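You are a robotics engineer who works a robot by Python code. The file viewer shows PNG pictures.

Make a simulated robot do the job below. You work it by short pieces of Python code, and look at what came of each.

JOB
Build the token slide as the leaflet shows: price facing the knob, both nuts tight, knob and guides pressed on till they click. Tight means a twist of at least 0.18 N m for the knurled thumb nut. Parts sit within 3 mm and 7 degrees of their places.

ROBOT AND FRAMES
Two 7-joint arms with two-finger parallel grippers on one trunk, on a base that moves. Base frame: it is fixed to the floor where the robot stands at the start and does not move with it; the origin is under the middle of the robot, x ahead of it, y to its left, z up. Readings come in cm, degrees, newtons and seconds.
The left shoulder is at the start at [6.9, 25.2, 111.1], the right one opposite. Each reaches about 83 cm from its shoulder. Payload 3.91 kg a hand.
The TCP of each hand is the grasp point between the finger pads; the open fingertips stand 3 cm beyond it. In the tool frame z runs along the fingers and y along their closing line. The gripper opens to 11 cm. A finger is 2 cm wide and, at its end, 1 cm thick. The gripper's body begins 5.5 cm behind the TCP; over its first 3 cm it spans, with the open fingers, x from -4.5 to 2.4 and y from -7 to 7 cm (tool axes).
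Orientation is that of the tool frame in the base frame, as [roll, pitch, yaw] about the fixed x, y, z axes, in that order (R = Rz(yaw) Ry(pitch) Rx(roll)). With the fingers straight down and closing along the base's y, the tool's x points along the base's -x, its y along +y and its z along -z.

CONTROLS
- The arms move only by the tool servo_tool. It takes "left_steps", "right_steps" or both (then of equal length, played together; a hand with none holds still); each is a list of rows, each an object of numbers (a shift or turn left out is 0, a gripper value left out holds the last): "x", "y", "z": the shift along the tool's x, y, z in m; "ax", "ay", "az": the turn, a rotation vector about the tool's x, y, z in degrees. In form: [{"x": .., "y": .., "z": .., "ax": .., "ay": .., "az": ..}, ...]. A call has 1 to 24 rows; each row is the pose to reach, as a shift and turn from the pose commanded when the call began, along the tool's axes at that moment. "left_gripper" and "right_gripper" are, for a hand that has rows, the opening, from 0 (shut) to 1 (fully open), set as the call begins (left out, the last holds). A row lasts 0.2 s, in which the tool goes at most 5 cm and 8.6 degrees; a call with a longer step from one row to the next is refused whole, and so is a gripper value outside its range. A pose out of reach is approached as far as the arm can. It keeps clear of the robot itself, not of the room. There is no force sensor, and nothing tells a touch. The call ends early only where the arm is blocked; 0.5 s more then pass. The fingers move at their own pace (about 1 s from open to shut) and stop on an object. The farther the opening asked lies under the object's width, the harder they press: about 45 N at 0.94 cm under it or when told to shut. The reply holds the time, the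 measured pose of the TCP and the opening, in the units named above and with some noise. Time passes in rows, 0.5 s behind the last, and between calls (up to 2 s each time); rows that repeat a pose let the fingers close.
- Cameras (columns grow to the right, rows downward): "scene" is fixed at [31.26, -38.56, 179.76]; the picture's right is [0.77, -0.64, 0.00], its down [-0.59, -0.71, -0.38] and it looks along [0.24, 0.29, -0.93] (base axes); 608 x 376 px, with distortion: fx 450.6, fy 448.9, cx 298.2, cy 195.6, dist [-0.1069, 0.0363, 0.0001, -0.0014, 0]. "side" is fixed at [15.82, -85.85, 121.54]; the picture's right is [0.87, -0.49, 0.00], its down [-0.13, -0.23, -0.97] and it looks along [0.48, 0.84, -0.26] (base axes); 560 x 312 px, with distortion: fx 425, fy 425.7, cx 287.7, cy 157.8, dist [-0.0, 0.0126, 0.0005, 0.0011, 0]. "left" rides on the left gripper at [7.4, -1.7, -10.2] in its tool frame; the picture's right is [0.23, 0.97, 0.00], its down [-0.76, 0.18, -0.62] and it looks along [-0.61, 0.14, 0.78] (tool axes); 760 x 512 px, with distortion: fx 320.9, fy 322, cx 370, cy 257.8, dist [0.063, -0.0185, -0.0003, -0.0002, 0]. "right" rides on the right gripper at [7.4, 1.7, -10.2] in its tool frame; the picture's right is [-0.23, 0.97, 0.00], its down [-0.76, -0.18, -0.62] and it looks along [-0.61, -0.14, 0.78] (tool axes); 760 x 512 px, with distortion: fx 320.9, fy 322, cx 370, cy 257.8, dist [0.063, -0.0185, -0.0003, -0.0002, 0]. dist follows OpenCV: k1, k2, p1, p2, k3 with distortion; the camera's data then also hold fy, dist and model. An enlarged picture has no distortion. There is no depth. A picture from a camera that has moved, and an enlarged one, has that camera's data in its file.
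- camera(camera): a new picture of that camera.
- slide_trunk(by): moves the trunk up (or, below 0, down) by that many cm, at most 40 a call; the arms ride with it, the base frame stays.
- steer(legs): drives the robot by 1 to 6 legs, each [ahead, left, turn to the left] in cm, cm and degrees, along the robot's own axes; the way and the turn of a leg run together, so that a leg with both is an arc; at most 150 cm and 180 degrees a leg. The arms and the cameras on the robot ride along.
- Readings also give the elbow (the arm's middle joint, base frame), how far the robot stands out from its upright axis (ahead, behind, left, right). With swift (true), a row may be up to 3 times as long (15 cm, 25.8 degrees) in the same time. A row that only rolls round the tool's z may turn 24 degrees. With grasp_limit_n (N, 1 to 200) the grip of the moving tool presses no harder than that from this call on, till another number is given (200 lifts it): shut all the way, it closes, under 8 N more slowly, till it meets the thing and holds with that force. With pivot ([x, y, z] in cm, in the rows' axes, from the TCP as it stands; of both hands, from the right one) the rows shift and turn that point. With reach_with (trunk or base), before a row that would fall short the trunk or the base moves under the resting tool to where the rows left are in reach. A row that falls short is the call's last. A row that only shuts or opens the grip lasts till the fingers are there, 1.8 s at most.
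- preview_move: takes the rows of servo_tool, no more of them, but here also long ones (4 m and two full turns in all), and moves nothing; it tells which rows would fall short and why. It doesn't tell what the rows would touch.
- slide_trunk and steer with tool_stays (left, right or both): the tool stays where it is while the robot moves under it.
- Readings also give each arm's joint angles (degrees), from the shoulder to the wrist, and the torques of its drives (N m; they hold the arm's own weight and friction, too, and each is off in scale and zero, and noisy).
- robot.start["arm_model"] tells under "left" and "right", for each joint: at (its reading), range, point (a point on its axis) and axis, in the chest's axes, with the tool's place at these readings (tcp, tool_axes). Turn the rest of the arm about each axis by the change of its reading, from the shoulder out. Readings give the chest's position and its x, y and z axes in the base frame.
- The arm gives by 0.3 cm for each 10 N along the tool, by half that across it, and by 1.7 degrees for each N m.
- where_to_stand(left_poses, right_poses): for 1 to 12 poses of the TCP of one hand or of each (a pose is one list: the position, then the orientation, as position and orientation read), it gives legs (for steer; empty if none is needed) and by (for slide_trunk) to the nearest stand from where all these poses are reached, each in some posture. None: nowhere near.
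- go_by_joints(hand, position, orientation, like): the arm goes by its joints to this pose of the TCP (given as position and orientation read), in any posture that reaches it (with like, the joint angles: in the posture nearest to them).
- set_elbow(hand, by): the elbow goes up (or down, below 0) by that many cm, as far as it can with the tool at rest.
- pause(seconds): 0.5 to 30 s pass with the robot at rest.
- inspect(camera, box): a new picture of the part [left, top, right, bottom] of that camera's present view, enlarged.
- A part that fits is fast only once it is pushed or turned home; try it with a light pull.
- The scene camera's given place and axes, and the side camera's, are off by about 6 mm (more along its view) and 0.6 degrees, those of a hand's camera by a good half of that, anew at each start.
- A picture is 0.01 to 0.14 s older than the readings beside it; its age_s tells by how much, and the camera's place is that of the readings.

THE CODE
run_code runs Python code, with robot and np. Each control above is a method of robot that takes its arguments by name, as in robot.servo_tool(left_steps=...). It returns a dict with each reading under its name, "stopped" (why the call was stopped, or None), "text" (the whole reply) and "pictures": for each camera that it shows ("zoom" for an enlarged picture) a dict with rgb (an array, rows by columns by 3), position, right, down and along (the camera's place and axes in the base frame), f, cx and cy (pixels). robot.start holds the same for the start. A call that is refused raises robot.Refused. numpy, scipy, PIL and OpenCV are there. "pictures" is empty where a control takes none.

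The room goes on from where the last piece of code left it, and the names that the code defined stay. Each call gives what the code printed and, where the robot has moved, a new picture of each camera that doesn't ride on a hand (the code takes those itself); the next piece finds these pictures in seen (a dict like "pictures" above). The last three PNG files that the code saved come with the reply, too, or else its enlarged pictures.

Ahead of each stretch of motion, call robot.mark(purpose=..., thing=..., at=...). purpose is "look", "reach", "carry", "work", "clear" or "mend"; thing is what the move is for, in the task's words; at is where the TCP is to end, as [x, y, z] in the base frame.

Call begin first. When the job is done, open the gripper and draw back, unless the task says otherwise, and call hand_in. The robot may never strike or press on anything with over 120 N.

Request:
begin()

```text
The code runs in /workdir/runs/start0.
t: 0.0
left_position: [36.44, -0.42, 120.05]
left_orientation: [-179.9, -0.1, -179.8]
left_gripper_width: 11.02
left_joint angles: [144.5, 9.2, -68.3, 93.8, -61.1, 111.6, -84.8]
left_joint torques: [13.34, 1.63, 7.09, -1.55, 0.1, 0.04, 0.0]
left_elbow: [36.33, 27.98, 126.34]
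right_position: [35.47, -32.92, 111.28]
right_orientation: [-180.0, 0.0, 180.0]
right_gripper_width: 11.02
right_joint angles: [21.2, 121.1, 31.4, 124.4, -52.7, 88.8, -135.1]
right_joint torques: [8.71, 8.72, 5.92, -3.93, 0.09, -0.07, 0.06]
right_elbow: [12.02, -52.86, 129.15]
trunk travel left (down, up): [-37.5, 13.9]
robot x, y, heading: [0.22, -0.42, 0.2]
stands out: [44.3, 30.0, 34.3, 60.9]
chest position: [5.14, 0.04, 112.08]
chest axes: [[0.8749, 0.0, -0.4843], [0.0, 1.0, 0.0], [0.4843, 0.0, 0.8749]]
at 0 s; pictures: scene, side
```

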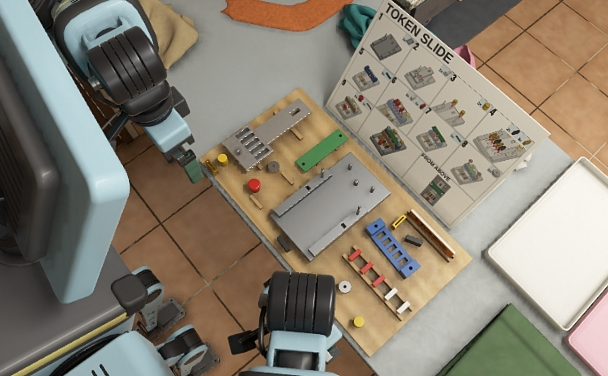

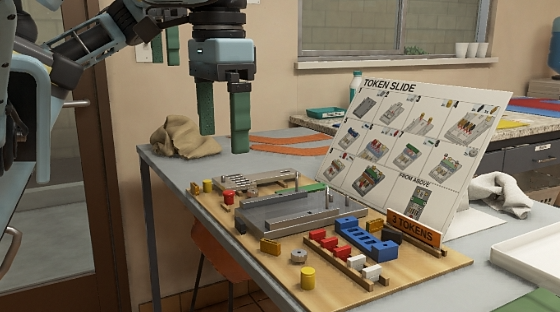

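```python
from PIL import Image
import cv2
print(robot.start.keys())
print(robot.start['text'])
def save(p,name):
    Image.fromarray(p['rgb']).save(name)
r=robot.inspect(camera='scene',box=[320,0,560,230]); z=r['pictures']['zoom']; save(z,'a.png'); print({k:v for k,v in z.items() if k!='rgb'}, z['rgb'].shape)
r=robot.inspect(camera='side',box=[310,65,515,235]); z=r['pictures']['zoom']; save(z,'b.png')
r=robot.inspect(camera='scene',box=[190,80,480,365]); z=r['pictures']['zoom']; save(z,'c.png')
```

```text
dict_keys(['stopped', 'text', 't', 'left_position', 'left_orientation', 'left_gripper_width', 'left_joint angles', 'left_joint torques', 'left_elbow', 'right_position', 'right_orientation', 'right_gripper_width', 'right_joint angles', 'right_joint torques', 'right_elbow', 'trunk travel left (down, up)', 'robot x, y, heading', 'stands out', 'chest position', 'chest axes', 'pictures', 'arm_model'])
t: 0.0
left_position: [36.44, -0.42, 120.05]
left_orientation: [-179.9, -0.1, -179.8]
left_gripper_width: 11.02
left_joint angles: [144.5, 9.2, -68.3, 93.8, -61.1, 111.6, -84.8]
left_joint torques: [13.34, 1.63, 7.09, -1.55, 0.1, 0.04, 0.0]
left_elbow: [36.33, 27.98, 126.34]
right_position: [35.47, -32.92, 111.28]
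right_orientation: [-180.0, 0.0, 180.0]
right_gripper_width: 11.02
right_joint angles: [21.2, 121.1, 31.4, 124.4, -52.7, 88.8, -135.1]
right_joint torques: [8.71, 8.72, 5.92, -3.93, 0.09, -0.07, 0.06]
right_elbow: [12.02, -52.86, 129.15]
trunk travel left (down, up): [-37.5, 13.9]
robot x, y, heading: [0.22, -0.42, 0.2]
stands out: [44.3, 30.0, 34.3, 60.9]
chest position: [5.14, 0.04, 112.08]
chest axes: [[0.8749, 0.0, -0.4843], [0.0, 1.0, 0.0], [0.4843, 0.0, 0.8749]]
{'position': array([ 31.26, -38.56, 179.76]), 'right': array([ 0.7694, -0.6387,  0.    ]), 'down': array([-0.5917, -0.7127, -0.3767]), 'along': array([ 0.2406,  0.2898, -0.9263]), 'f': 700.0, 'cx': 80.1, 'cy': 321.8, 'age_s': 0.079} (378, 608, 3)
at 0 s; pictures: a.png, b.png, c.png
```

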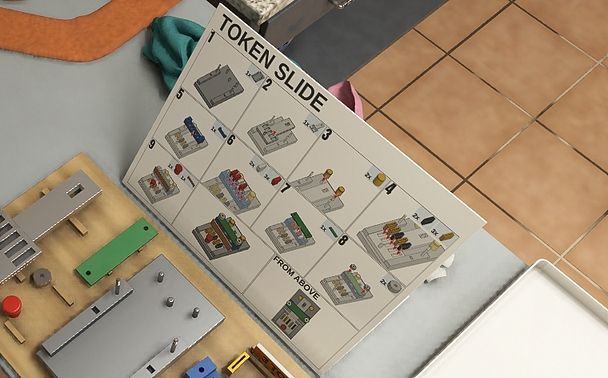

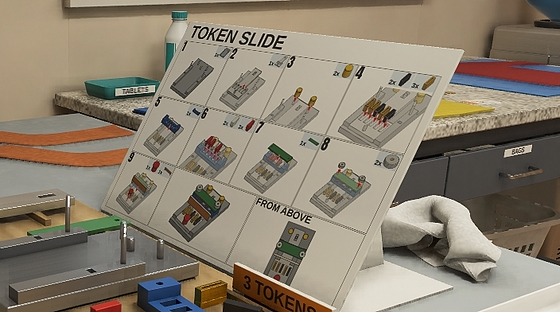

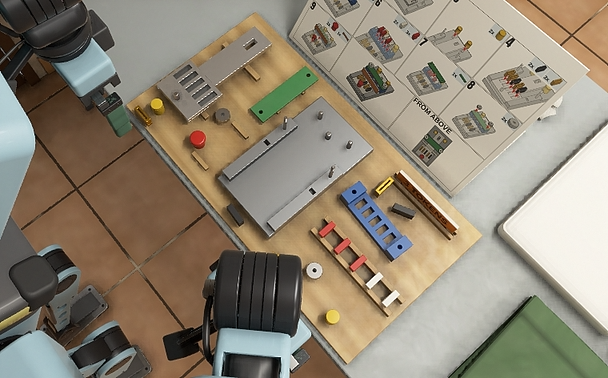

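```python
def zoom(cam,box,name=None,scale=1):
    r=robot.inspect(camera=cam,box=box); z=r['pictures']['zoom']
    if name:
        im=Image.fromarray(z['rgb'])
        if scale!=1: im=im.resize((int(im.width*scale),int(im.height*scale)),Image.LANCZOS)
        im.save(name)
    return z
zoom('side',[345,88,440,140],'a.png',2)
zoom('side',[410,88,505,145],'b.png',2)
zoom('side',[330,118,425,170],'c.png',2)
```

```text
at 0 s; pictures: a.png, b.png, c.png
```

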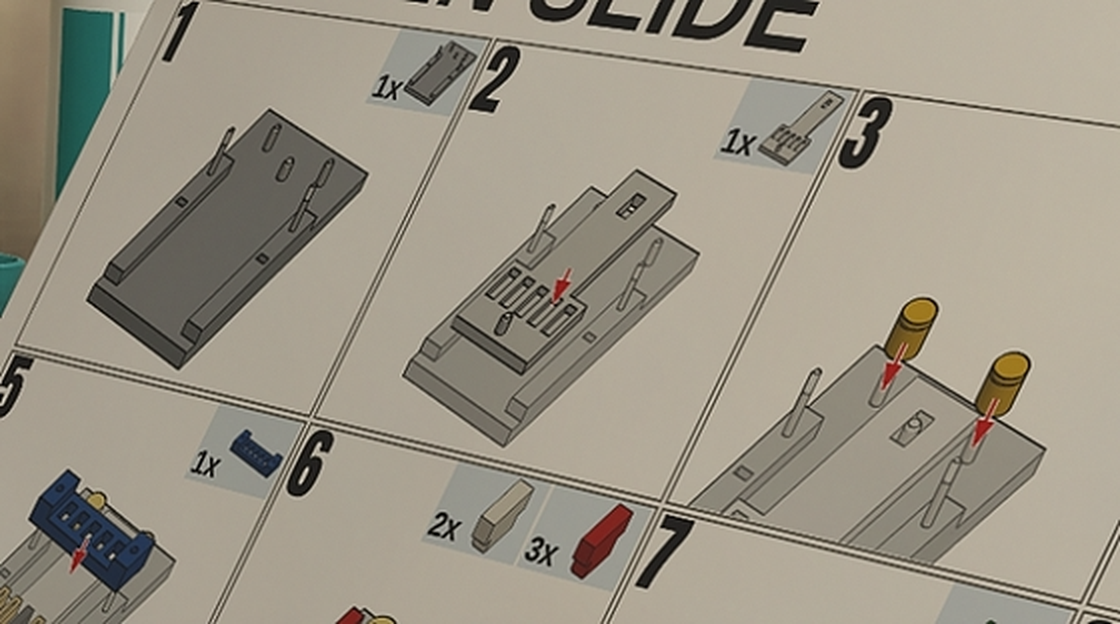

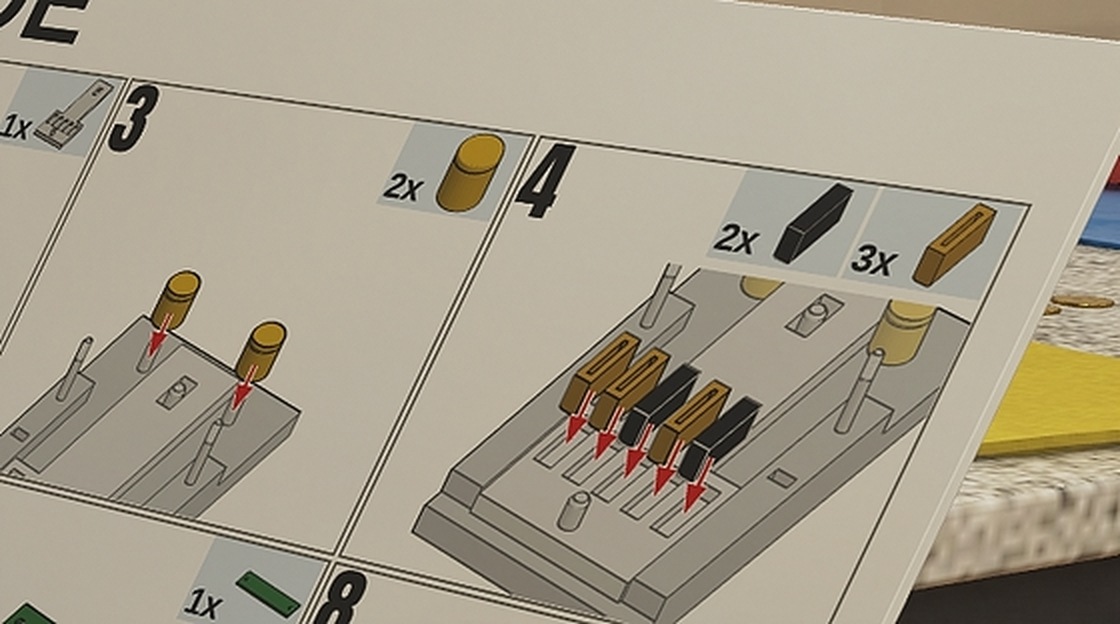

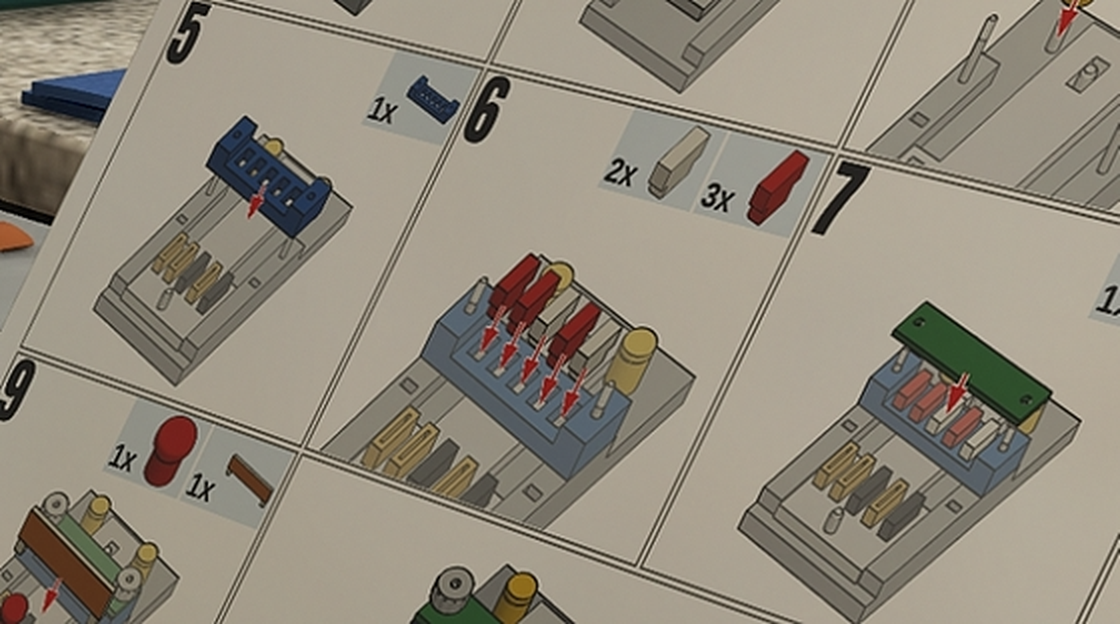

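```python
zoom('side',[390,130,485,182],'a.png',2)
zoom('side',[315,150,410,202],'b.png',2)
zoom('side',[375,170,470,225],'c.png',2)
```

```text
at 0 s; pictures: a.png, b.png, c.png
```

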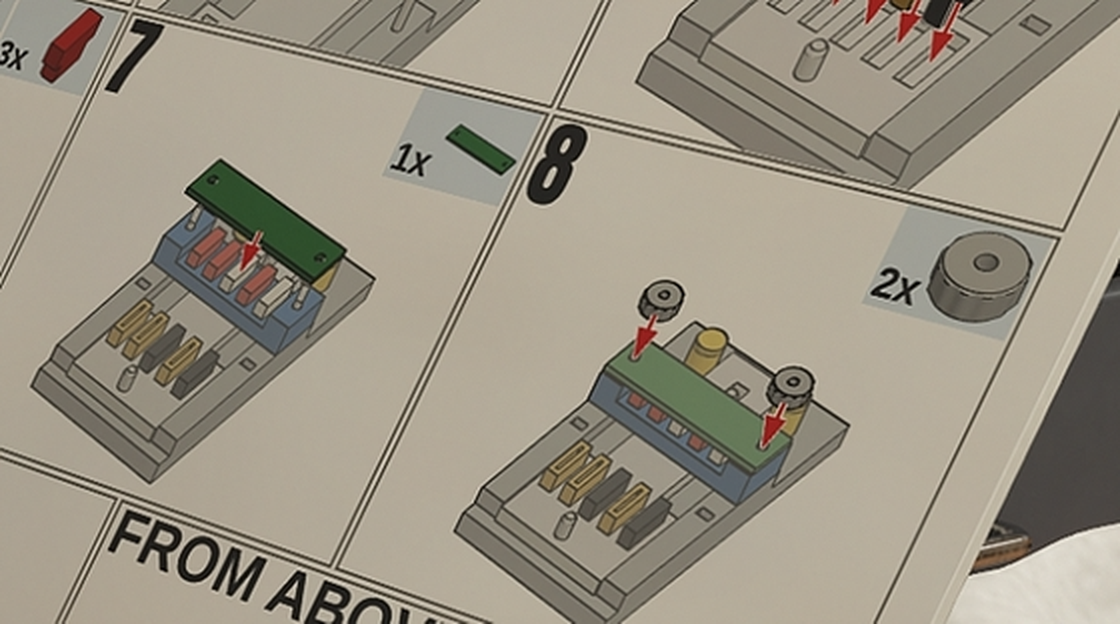

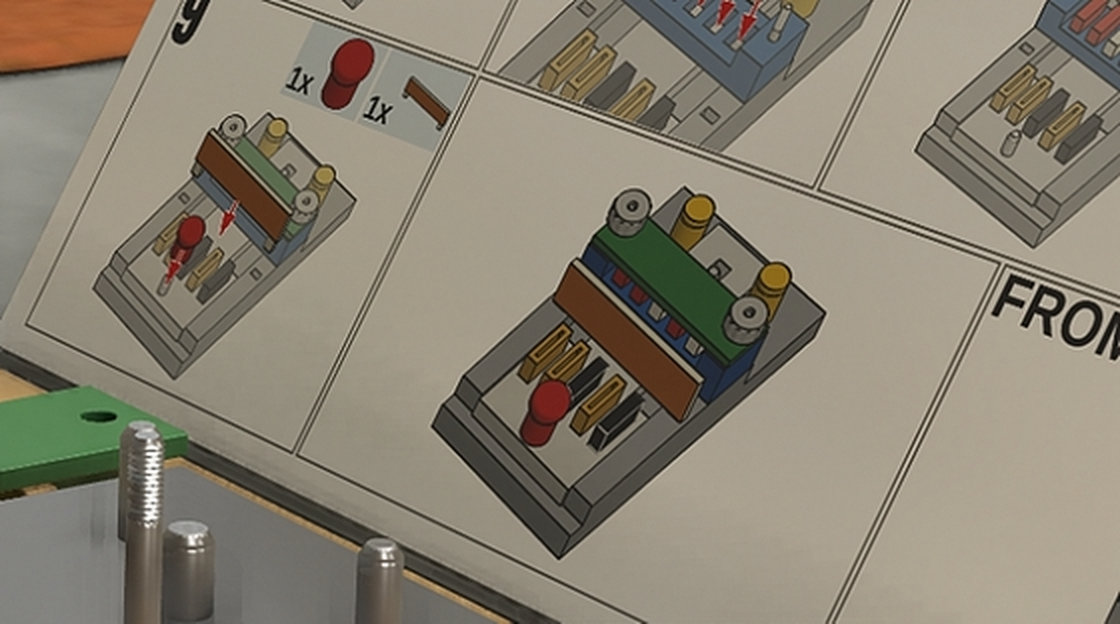

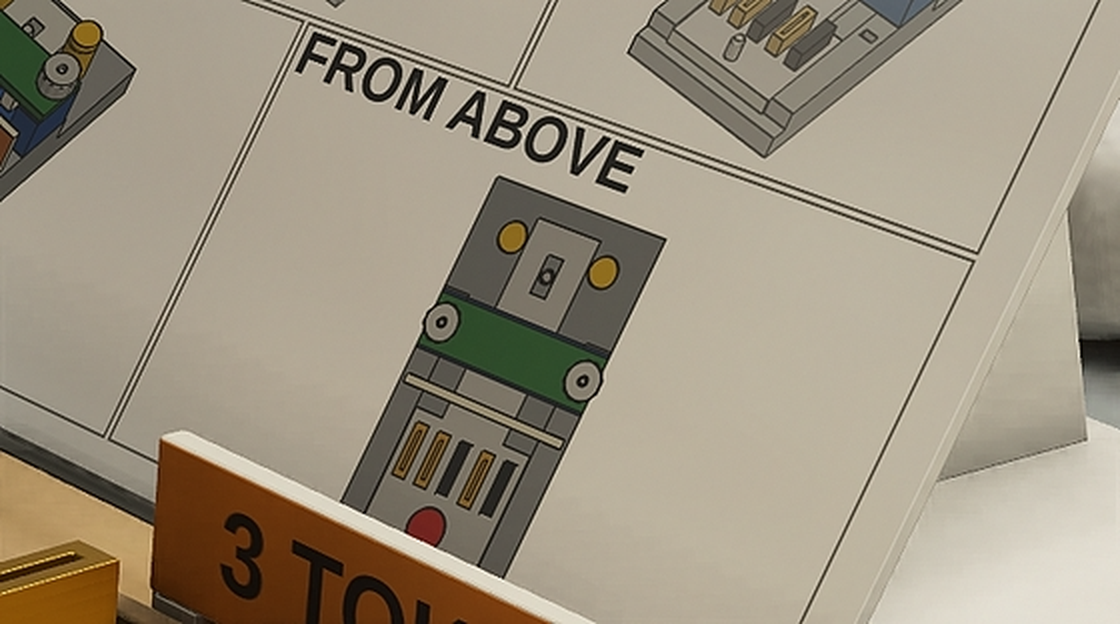

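```python
zoom('scene',[195,95,325,190],'a.png',2)
zoom('scene',[260,145,400,270],'b.png',2)
zoom('scene',[330,200,470,340],'c.png',2)
```

```text
at 0 s; pictures: a.png, b.png, c.png
```

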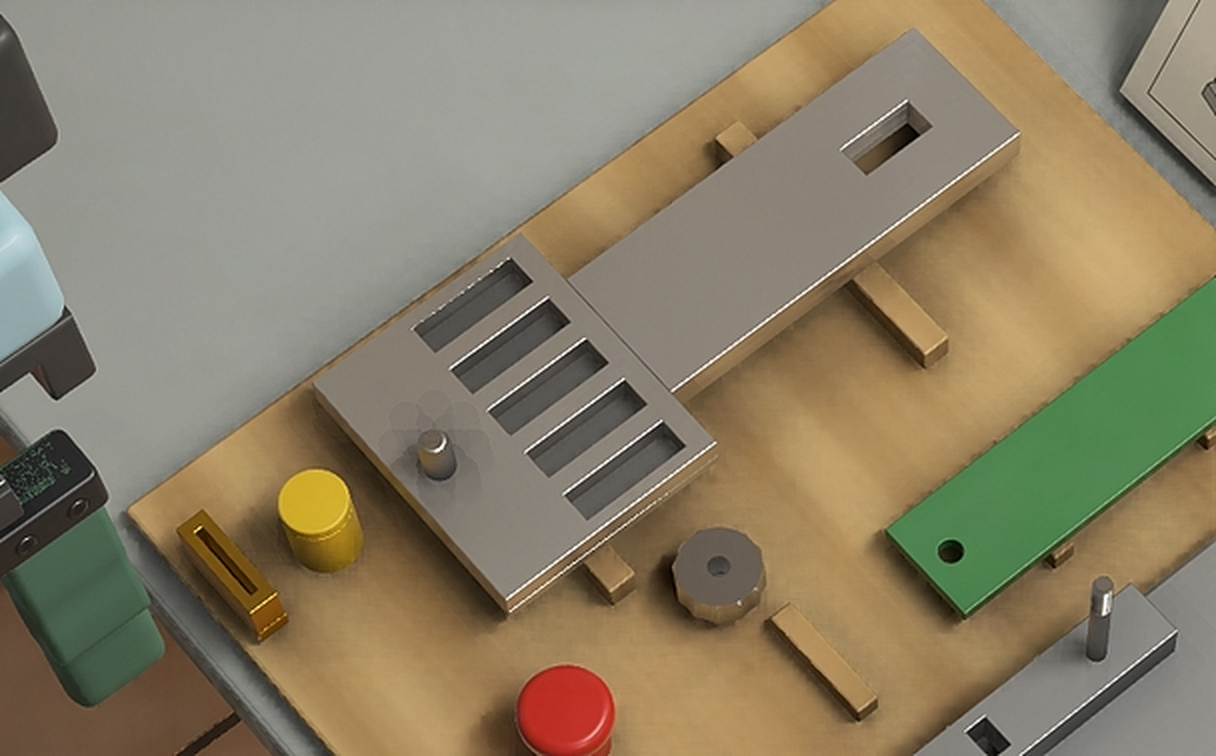

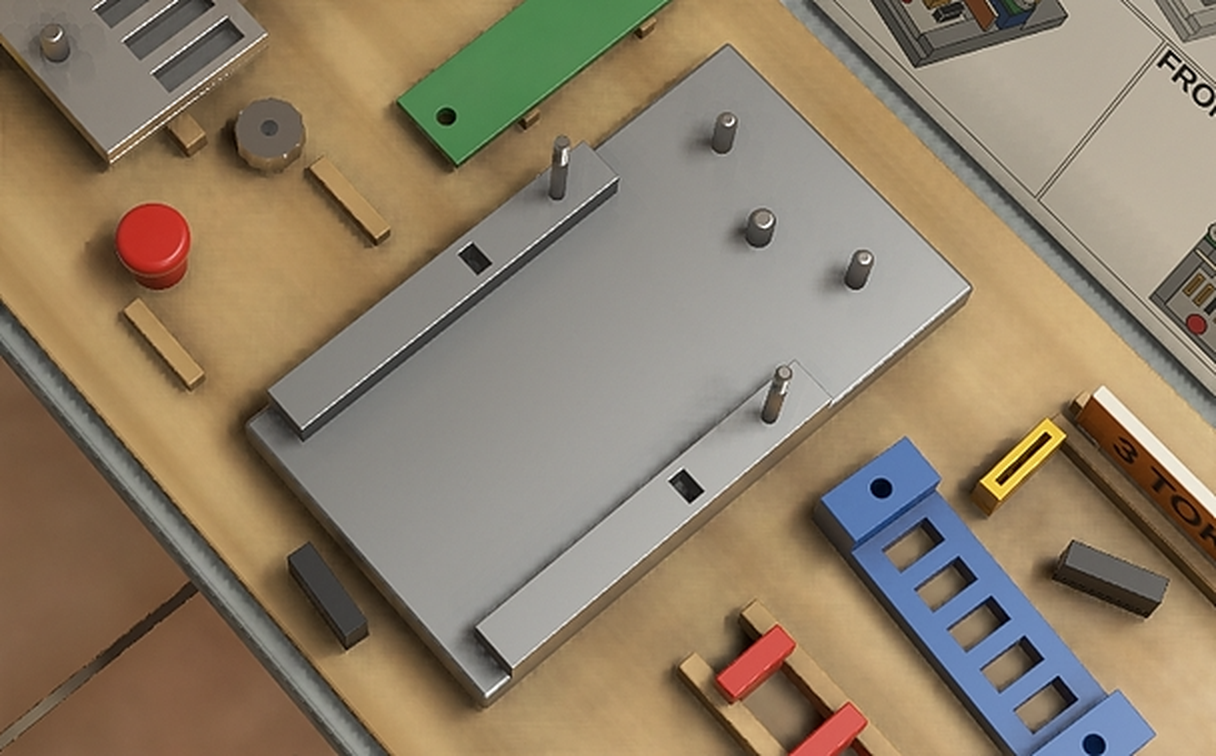

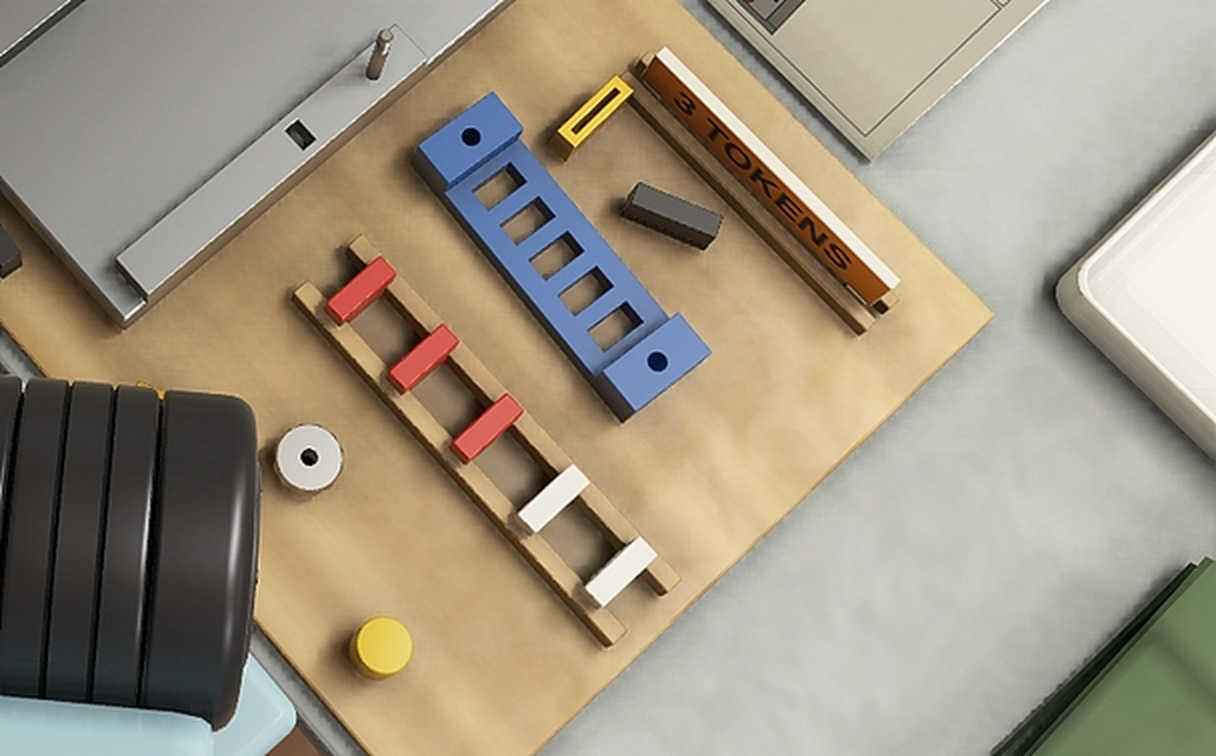

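```python
zoom('side',[185,160,305,225],'a.png',2)
zoom('side',[225,180,375,265],'b.png',2)
zoom('side',[280,200,450,300],'c.png',2)
```

```text
at 0 s; pictures: a.png, b.png, c.png
```

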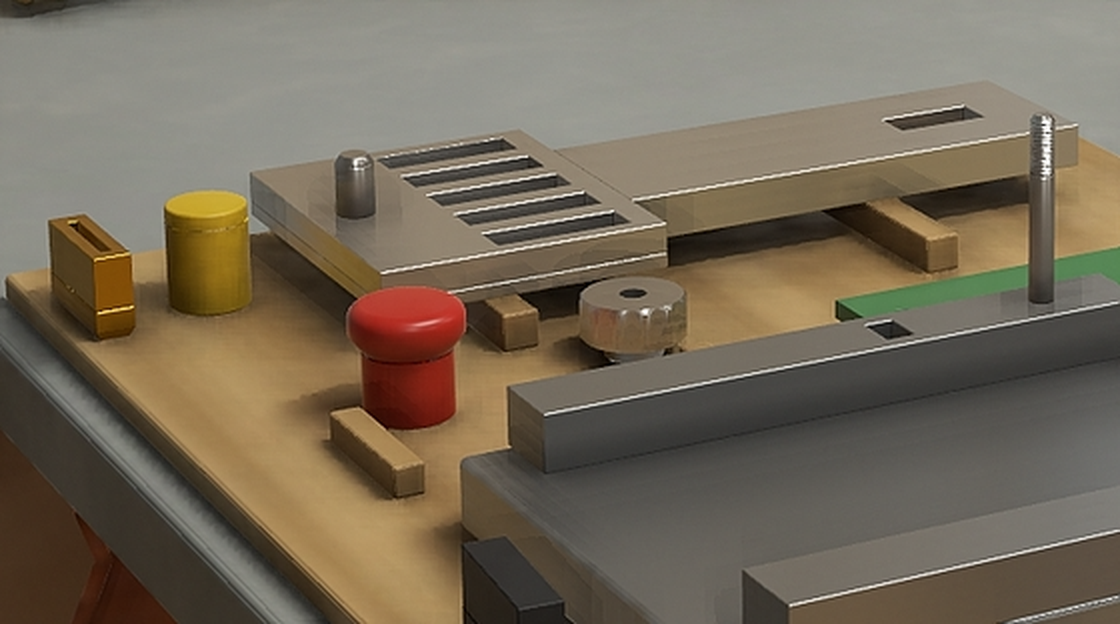

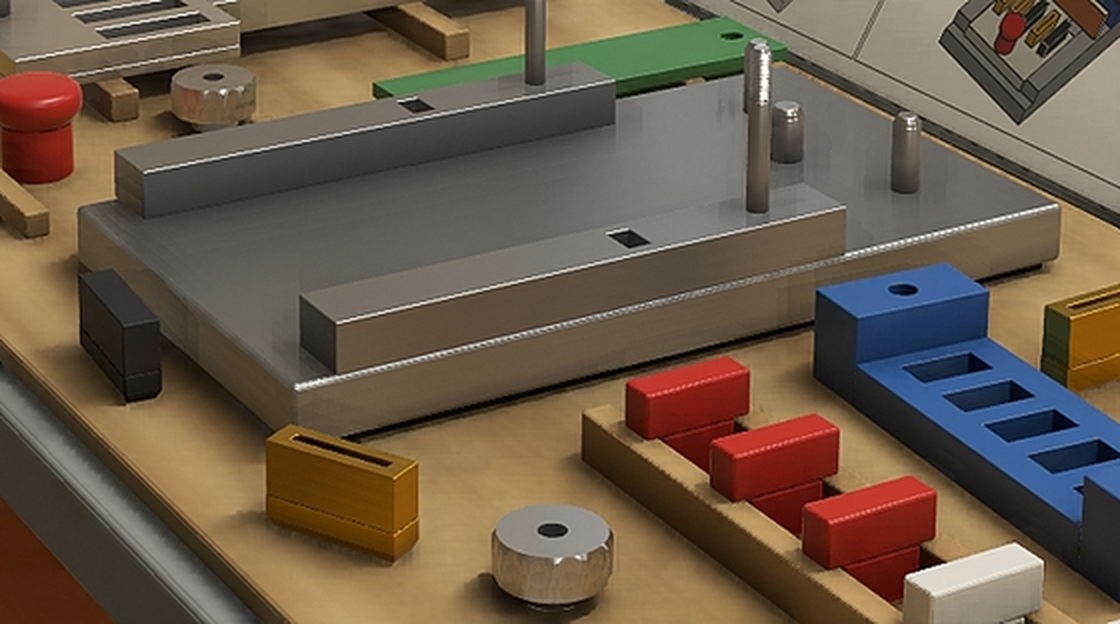

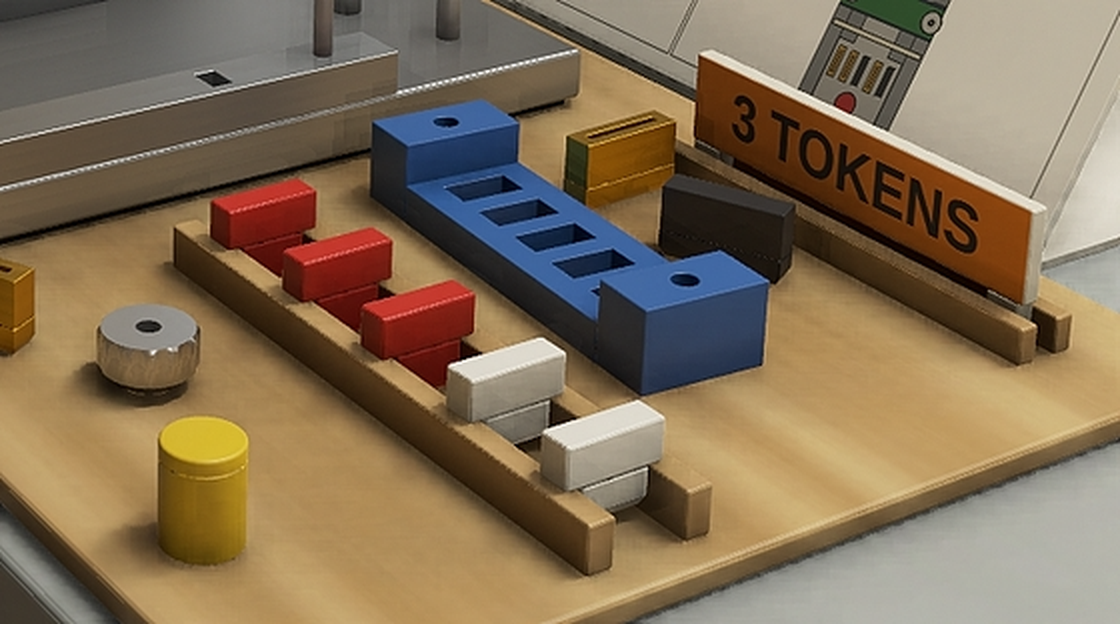

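```python
import json
for c in ['left','right']:
    r=robot.camera(camera=c); p=r['pictures'][c]
    print({k:v for k,v in p.items() if k!='rgb'})
    Image.fromarray(p['rgb']).resize((1520,1024),Image.LANCZOS).save(c+'.png')
print(r['text'])
print(robot.start['arm_model'])
print({k:v for k,v in robot.start['pictures']['scene'].items() if k!='rgb'})
```

```text
{'position': array([ 29.1 ,  -2.19, 130.32]), 'right': array([-2.275e-01,  9.737e-01, -3.000e-04]), 'down': array([0.7607, 0.1779, 0.6242]), 'along': array([ 0.6079,  0.1419, -0.7812]), 'f': 320.9, 'cx': 370.0, 'cy': 257.8, 'fy': 322.0, 'dist': array([ 0.063 , -0.0185, -0.0003, -0.0002,  0.    ]), 'model': 'radial', 'age_s': 0.039}
{'position': array([ 28.03, -31.31, 121.46]), 'right': array([2.294e-01, 9.733e-01, 4.000e-04]), 'down': array([ 0.7601, -0.1794,  0.6245]), 'along': array([ 0.6079, -0.1429, -0.781 ]), 'f': 320.9, 'cx': 370.0, 'cy': 257.8, 'fy': 322.0, 'dist': array([ 0.063 , -0.0185, -0.0003, -0.0002,  0.    ]), 'model': 'radial', 'age_s': 0.017}
taken
{'left': {'at': [144.45, 9.22, -68.3, 93.84, -61.07, 111.57, -84.76], 'range': [[-66.0, 170.0], [-23.0, 147.0], [-147.0, 147.0], [2.0, 144.0], [-164.0, 164.0], [-115.0, 115.0], [-172.0, 172.0]], 'point': [[2.0, 18.2, 0.0], [2.0, 25.2, 0.0], [7.73, 26.8, 8.02], [20.45, 27.78, 27.74], [19.65, 18.98, 32.98], [14.38, -0.36, 38.86], [17.05, -0.37, 34.05]], 'axis': [[0.0, -1.0, 0.0], [-0.8137, 0.0, 0.5814], [-0.5738, -0.1602, -0.8031], [0.7904, -0.3649, -0.492], [0.2522, 0.9258, -0.2816], [0.8709, -0.0903, 0.4831], [-0.485, 0.0009, 0.8745]], 'slides': [False, False, False, False, False, False, False], 'tcp': [23.6, -0.38, 22.24], 'tool_axes': [[-0.8745, -0.001, -0.485], [-0.0004, 1.0, -0.0013], [0.485, -0.0009, -0.8745]]}, 'right': {'at': [21.2, 121.14, 31.35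, 124.36, -52.67, 88.79, -135.12], 'range': [[-66.0, 170.0], [-23.0, 147.0], [-147.0, 147.0], [2.0, 144.0], [-164.0, 164.0], [-115.0, 115.0], [-172.0, 172.0]], 'point': [[2.0, -18.2, 0.0], [2.0, -25.2, 0.0], [0.13, -33.75, 4.81], [-2.32, -52.88, 18.22], [4.48, -47.61, 23.84], [17.64, -32.88, 30.64], [20.31, -32.88, 25.83]], 'axis': [[0.0, -1.0, 0.0], [-0.9323, 0.0, -0.3617], [-0.187, -0.8559, 0.4821], [-0.7495, 0.4416, 0.4933], [0.6299, 0.7051, 0.3257], [-0.6167, 0.7089, -0.3422], [0.4854, 0.0002, -0.8743]], 'slides': [False, False, False, False, False, False, False], 'tcp': [26.86, -32.88, 14.03], 'tool_axes': [[-0.8743, 0.0005, -0.4854], [0.0003, 1.0, 0.0004], [0.4854, 0.0002, -0.8743]]}}
{'position': array([ 31.26, -38.56, 179.76]), 'right': array([ 0.7694, -0.6387,  0.    ]), 'down': array([-0.5917, -0.7127, -0.3767]), 'along': array([ 0.2406,  0.2898, -0.9263]), 'f': 450.6, 'cx': 298.2, 'cy': 195.6, 'fy': 448.9, 'dist': array([-1.069e-01,  3.630e-02,  1.000e-04, -1.400e-03,  0.000e+00]), 'model': 'radial', 'age_s': 0.079}
at 0 s; pictures: left.png, right.png
```

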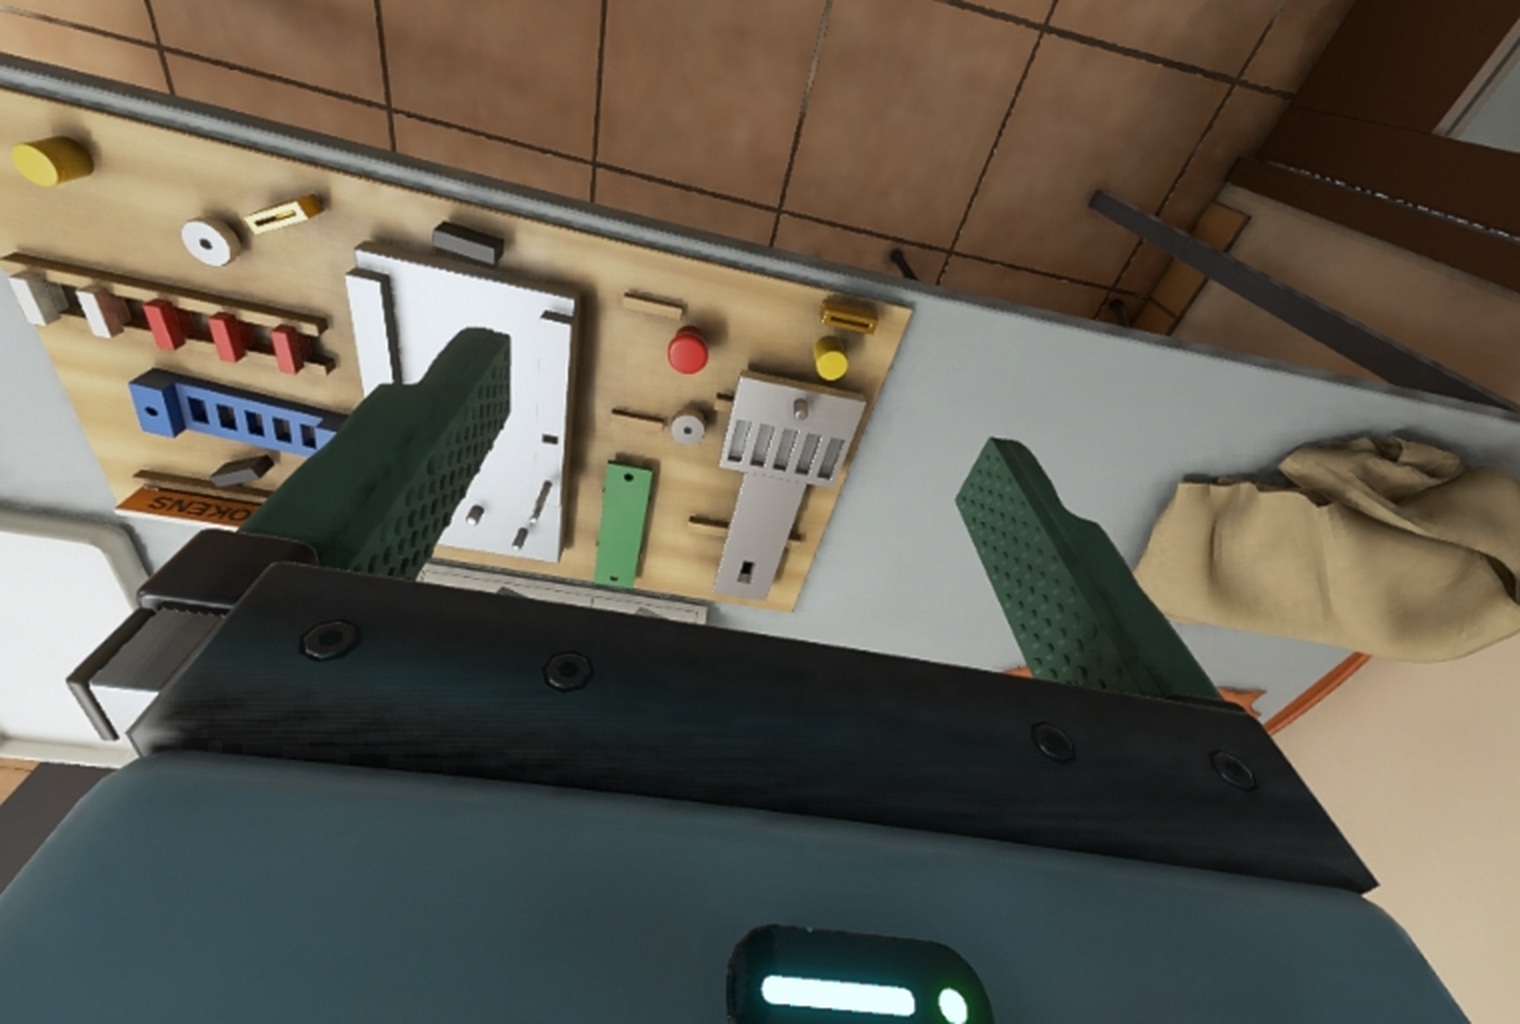

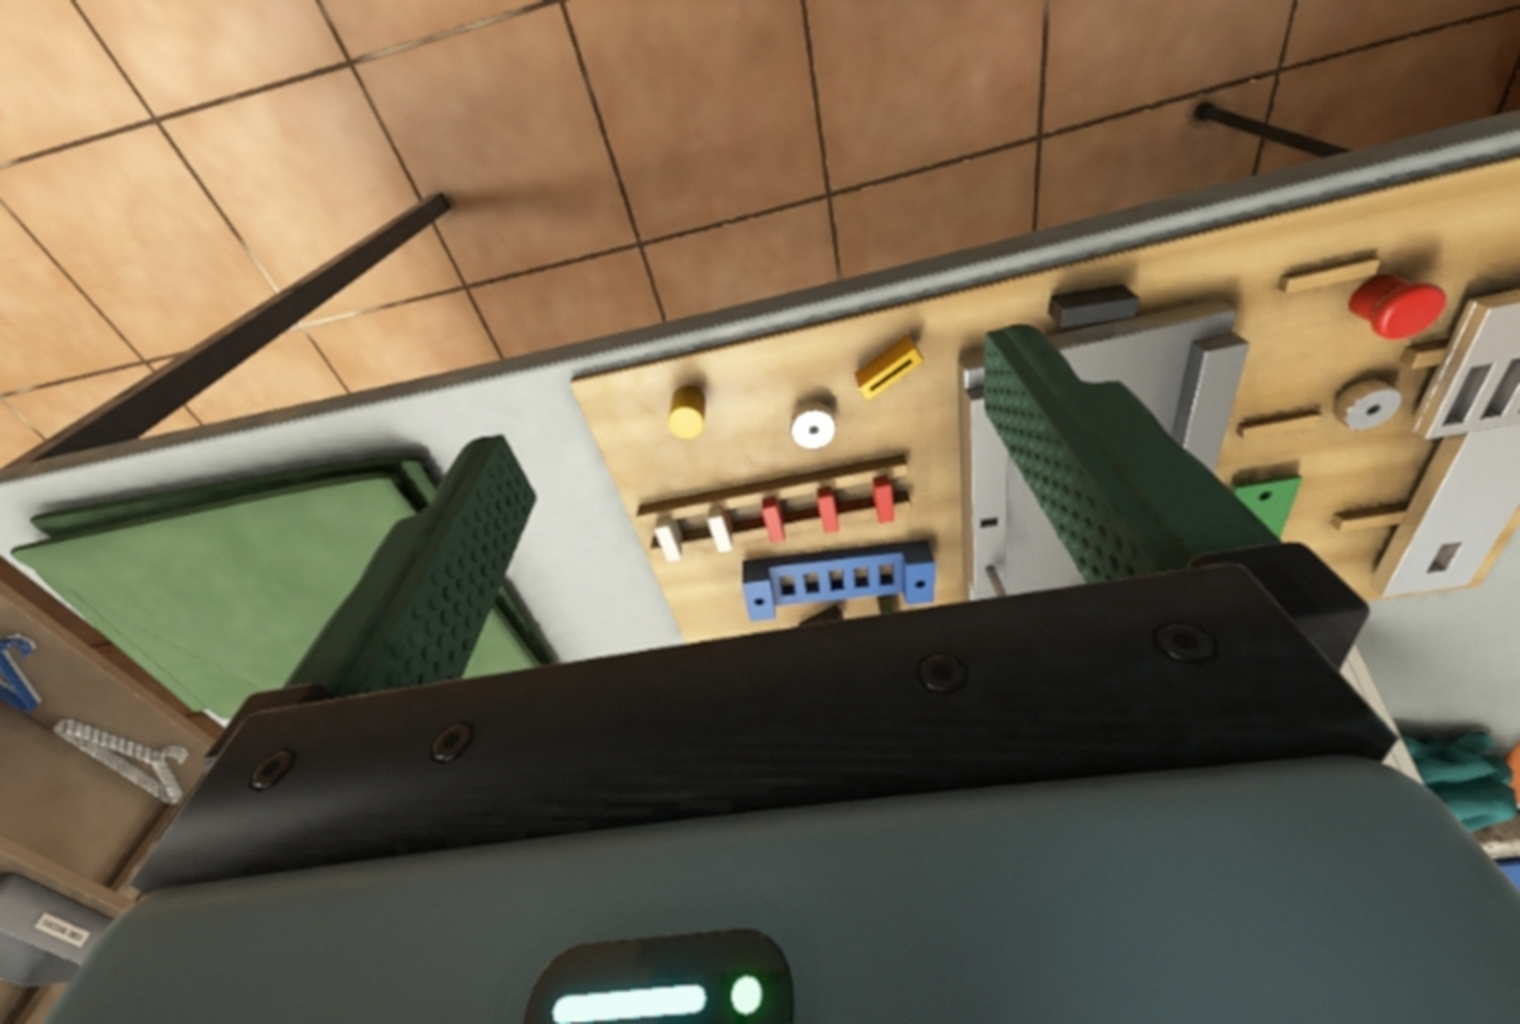

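```python
import pickle, time
from scipy.spatial.transform import Rotation as Rot
from scipy.optimize import least_squares
from PIL import ImageDraw
SIZE={'scene':(608,376),'side':(560,312),'left':(760,512),'right':(760,512)}
def mosaic(cam,box,mag=6.0):
    W,H=SIZE[cam]; tw,th=W/mag,H/mag
    l,t,r_,b=box
    nx=max(1,int(np.ceil((r_-l-tw)/(tw*0.85)))+1); ny=max(1,int(np.ceil((b-t-th)/(th*0.85)))+1)
    xs=np.linspace(l,r_-tw,nx) if nx>1 else [(l+r_-tw)/2]; ys=np.linspace(t,b-th,ny) if ny>1 else [(t+b-th)/2]
    tiles=[]
    for y in ys:
        for x in xs:
            x=min(max(x,0),W-tw); y=min(max(y,0),H-th)
            r=robot.inspect(camera=cam,box=[int(round(x)),int(round(y)),int(round(x+tw)),int(round(y+th))]); tiles.append(r['pictures']['zoom'])
    F=float(np.median([z['f'] for z in tiles]))
    ex=np.array([[(-z['cx'])/z['f'],(-z['cy'])/z['f'],(z['rgb'].shape[1]-z['cx'])/z['f'],(z['rgb'].shape[0]-z['cy'])/z['f']] for z in tiles])
    x0,y0,x1,y1=ex[:,0].min(),ex[:,1].min(),ex[:,2].max(),ex[:,3].max()
    cx,cy=-x0*F,-y0*F; w,h=int((x1-x0)*F),int((y1-y0)*F)
    acc=np.zeros((h,w,3),np.float32); ws=np.zeros((h,w),np.float32)
    for z in tiles:
        s=F/z['f']; M=np.array([[s,0,cx-s*z['cx']],[0,s,cy-s*z['cy']]])
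        hh,ww=z['rgb'].shape[:2]
        wt=np.outer(np.minimum(np.arange(hh),np.arange(hh)[::-1])+0.01,np.minimum(np.arange(ww),np.arange(ww)[::-1])+0.01).astype(np.float32)
        wi=cv2.warpAffine(wt,M,(w,h)); im=cv2.warpAffine(z['rgb'].astype(np.float32),M,(w,h),flags=cv2.INTER_CUBIC,borderMode=cv2.BORDER_REPLICATE)
        acc+=im*wi[...,None]; ws+=wi
    out=dict(rgb=np.clip(acc/np.maximum(ws,1e-6)[...,None],0,255).astype(np.uint8),f=F,cx=cx,cy=cy,cam=cam)
    for k in ['position','right','down','along']: out[k]=np.mean([z[k] for z in tiles],0)
    out['tiles']=[{k:v for k,v in z.items() if k!='rgb'} for z in tiles]
    return out
t0=time.time()
M0={}
M0['scene']=mosaic('scene',[190,80,480,365])
M0['side']=mosaic('side',[180,160,480,312])
M0['left']=mosaic('left',[0,40,470,320],5)
M0['right']=mosaic('right',[275,75,760,325],5)
for k,m in M0.items(): print(k,m['rgb'].shape,m['f'],m['cx'],m['cy'],len(m['tiles']))
print(time.time()-t0)
print(np.std([t['position'] for t in M0['left']['tiles']],0),np.std([t['along'] for t in M0['left']['tiles']],0))
print(M0['left']['tiles'][:3])
pickle.dump(M0,open('M0.pkl','wb'))
for k in ['scene','left','right']: Image.fromarray(M0[k]['rgb']).save(k+'.png')
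```

```text
scene (1721, 1760, 3) 2632.3 653.9101300718307 694.9206768372957 24
side (912, 1803, 3) 2554.7 648.4152507154898 -12.92022974085545 16
left (1390, 2303, 3) 1620.6999999999998 1800.2406902428631 1077.3393151865994 16
right (1256, 2378, 3) 1632.1 480.351179245283 915.5707544836116 12
87.95977330207825
[7.10542736e-15 4.44089210e-16 2.84217094e-14] [1.11022302e-16 2.77555756e-17 0.00000000e+00]
[{'position': array([ 29.1 ,  -2.19, 130.32]), 'right': array([-2.275e-01,  9.737e-01, -3.000e-04]), 'down': array([0.7607, 0.1779, 0.6242]), 'along': array([ 0.6079,  0.1419, -0.7812]), 'f': 1658.6, 'cx': 1830.4, 'cy': 1077.6, 'age_s': 0.039}, {'position': array([ 29.1 ,  -2.19, 130.32]), 'right': array([-2.275e-01,  9.737e-01, -3.000e-04]), 'down': array([0.7607, 0.1779, 0.6242]), 'along': array([ 0.6079,  0.1419, -0.7812]), 'f': 1645.6, 'cx': 1311.3, 'cy': 1080.8, 'age_s': 0.039}, {'position': array([ 29.1 ,  -2.19, 130.32]), 'right': array([-2.275e-01,  9.737e-01, -3.000e-04]), 'down': array([0.7607, 0.1779, 0.6242]), 'along': array([ 0.6079,  0.1419, -0.7812]), 'f': 1636.6, 'cx': 789.5, 'cy': 1083.9, 'age_s': 0.039}]
at 0 s; pictures: scene.png
```

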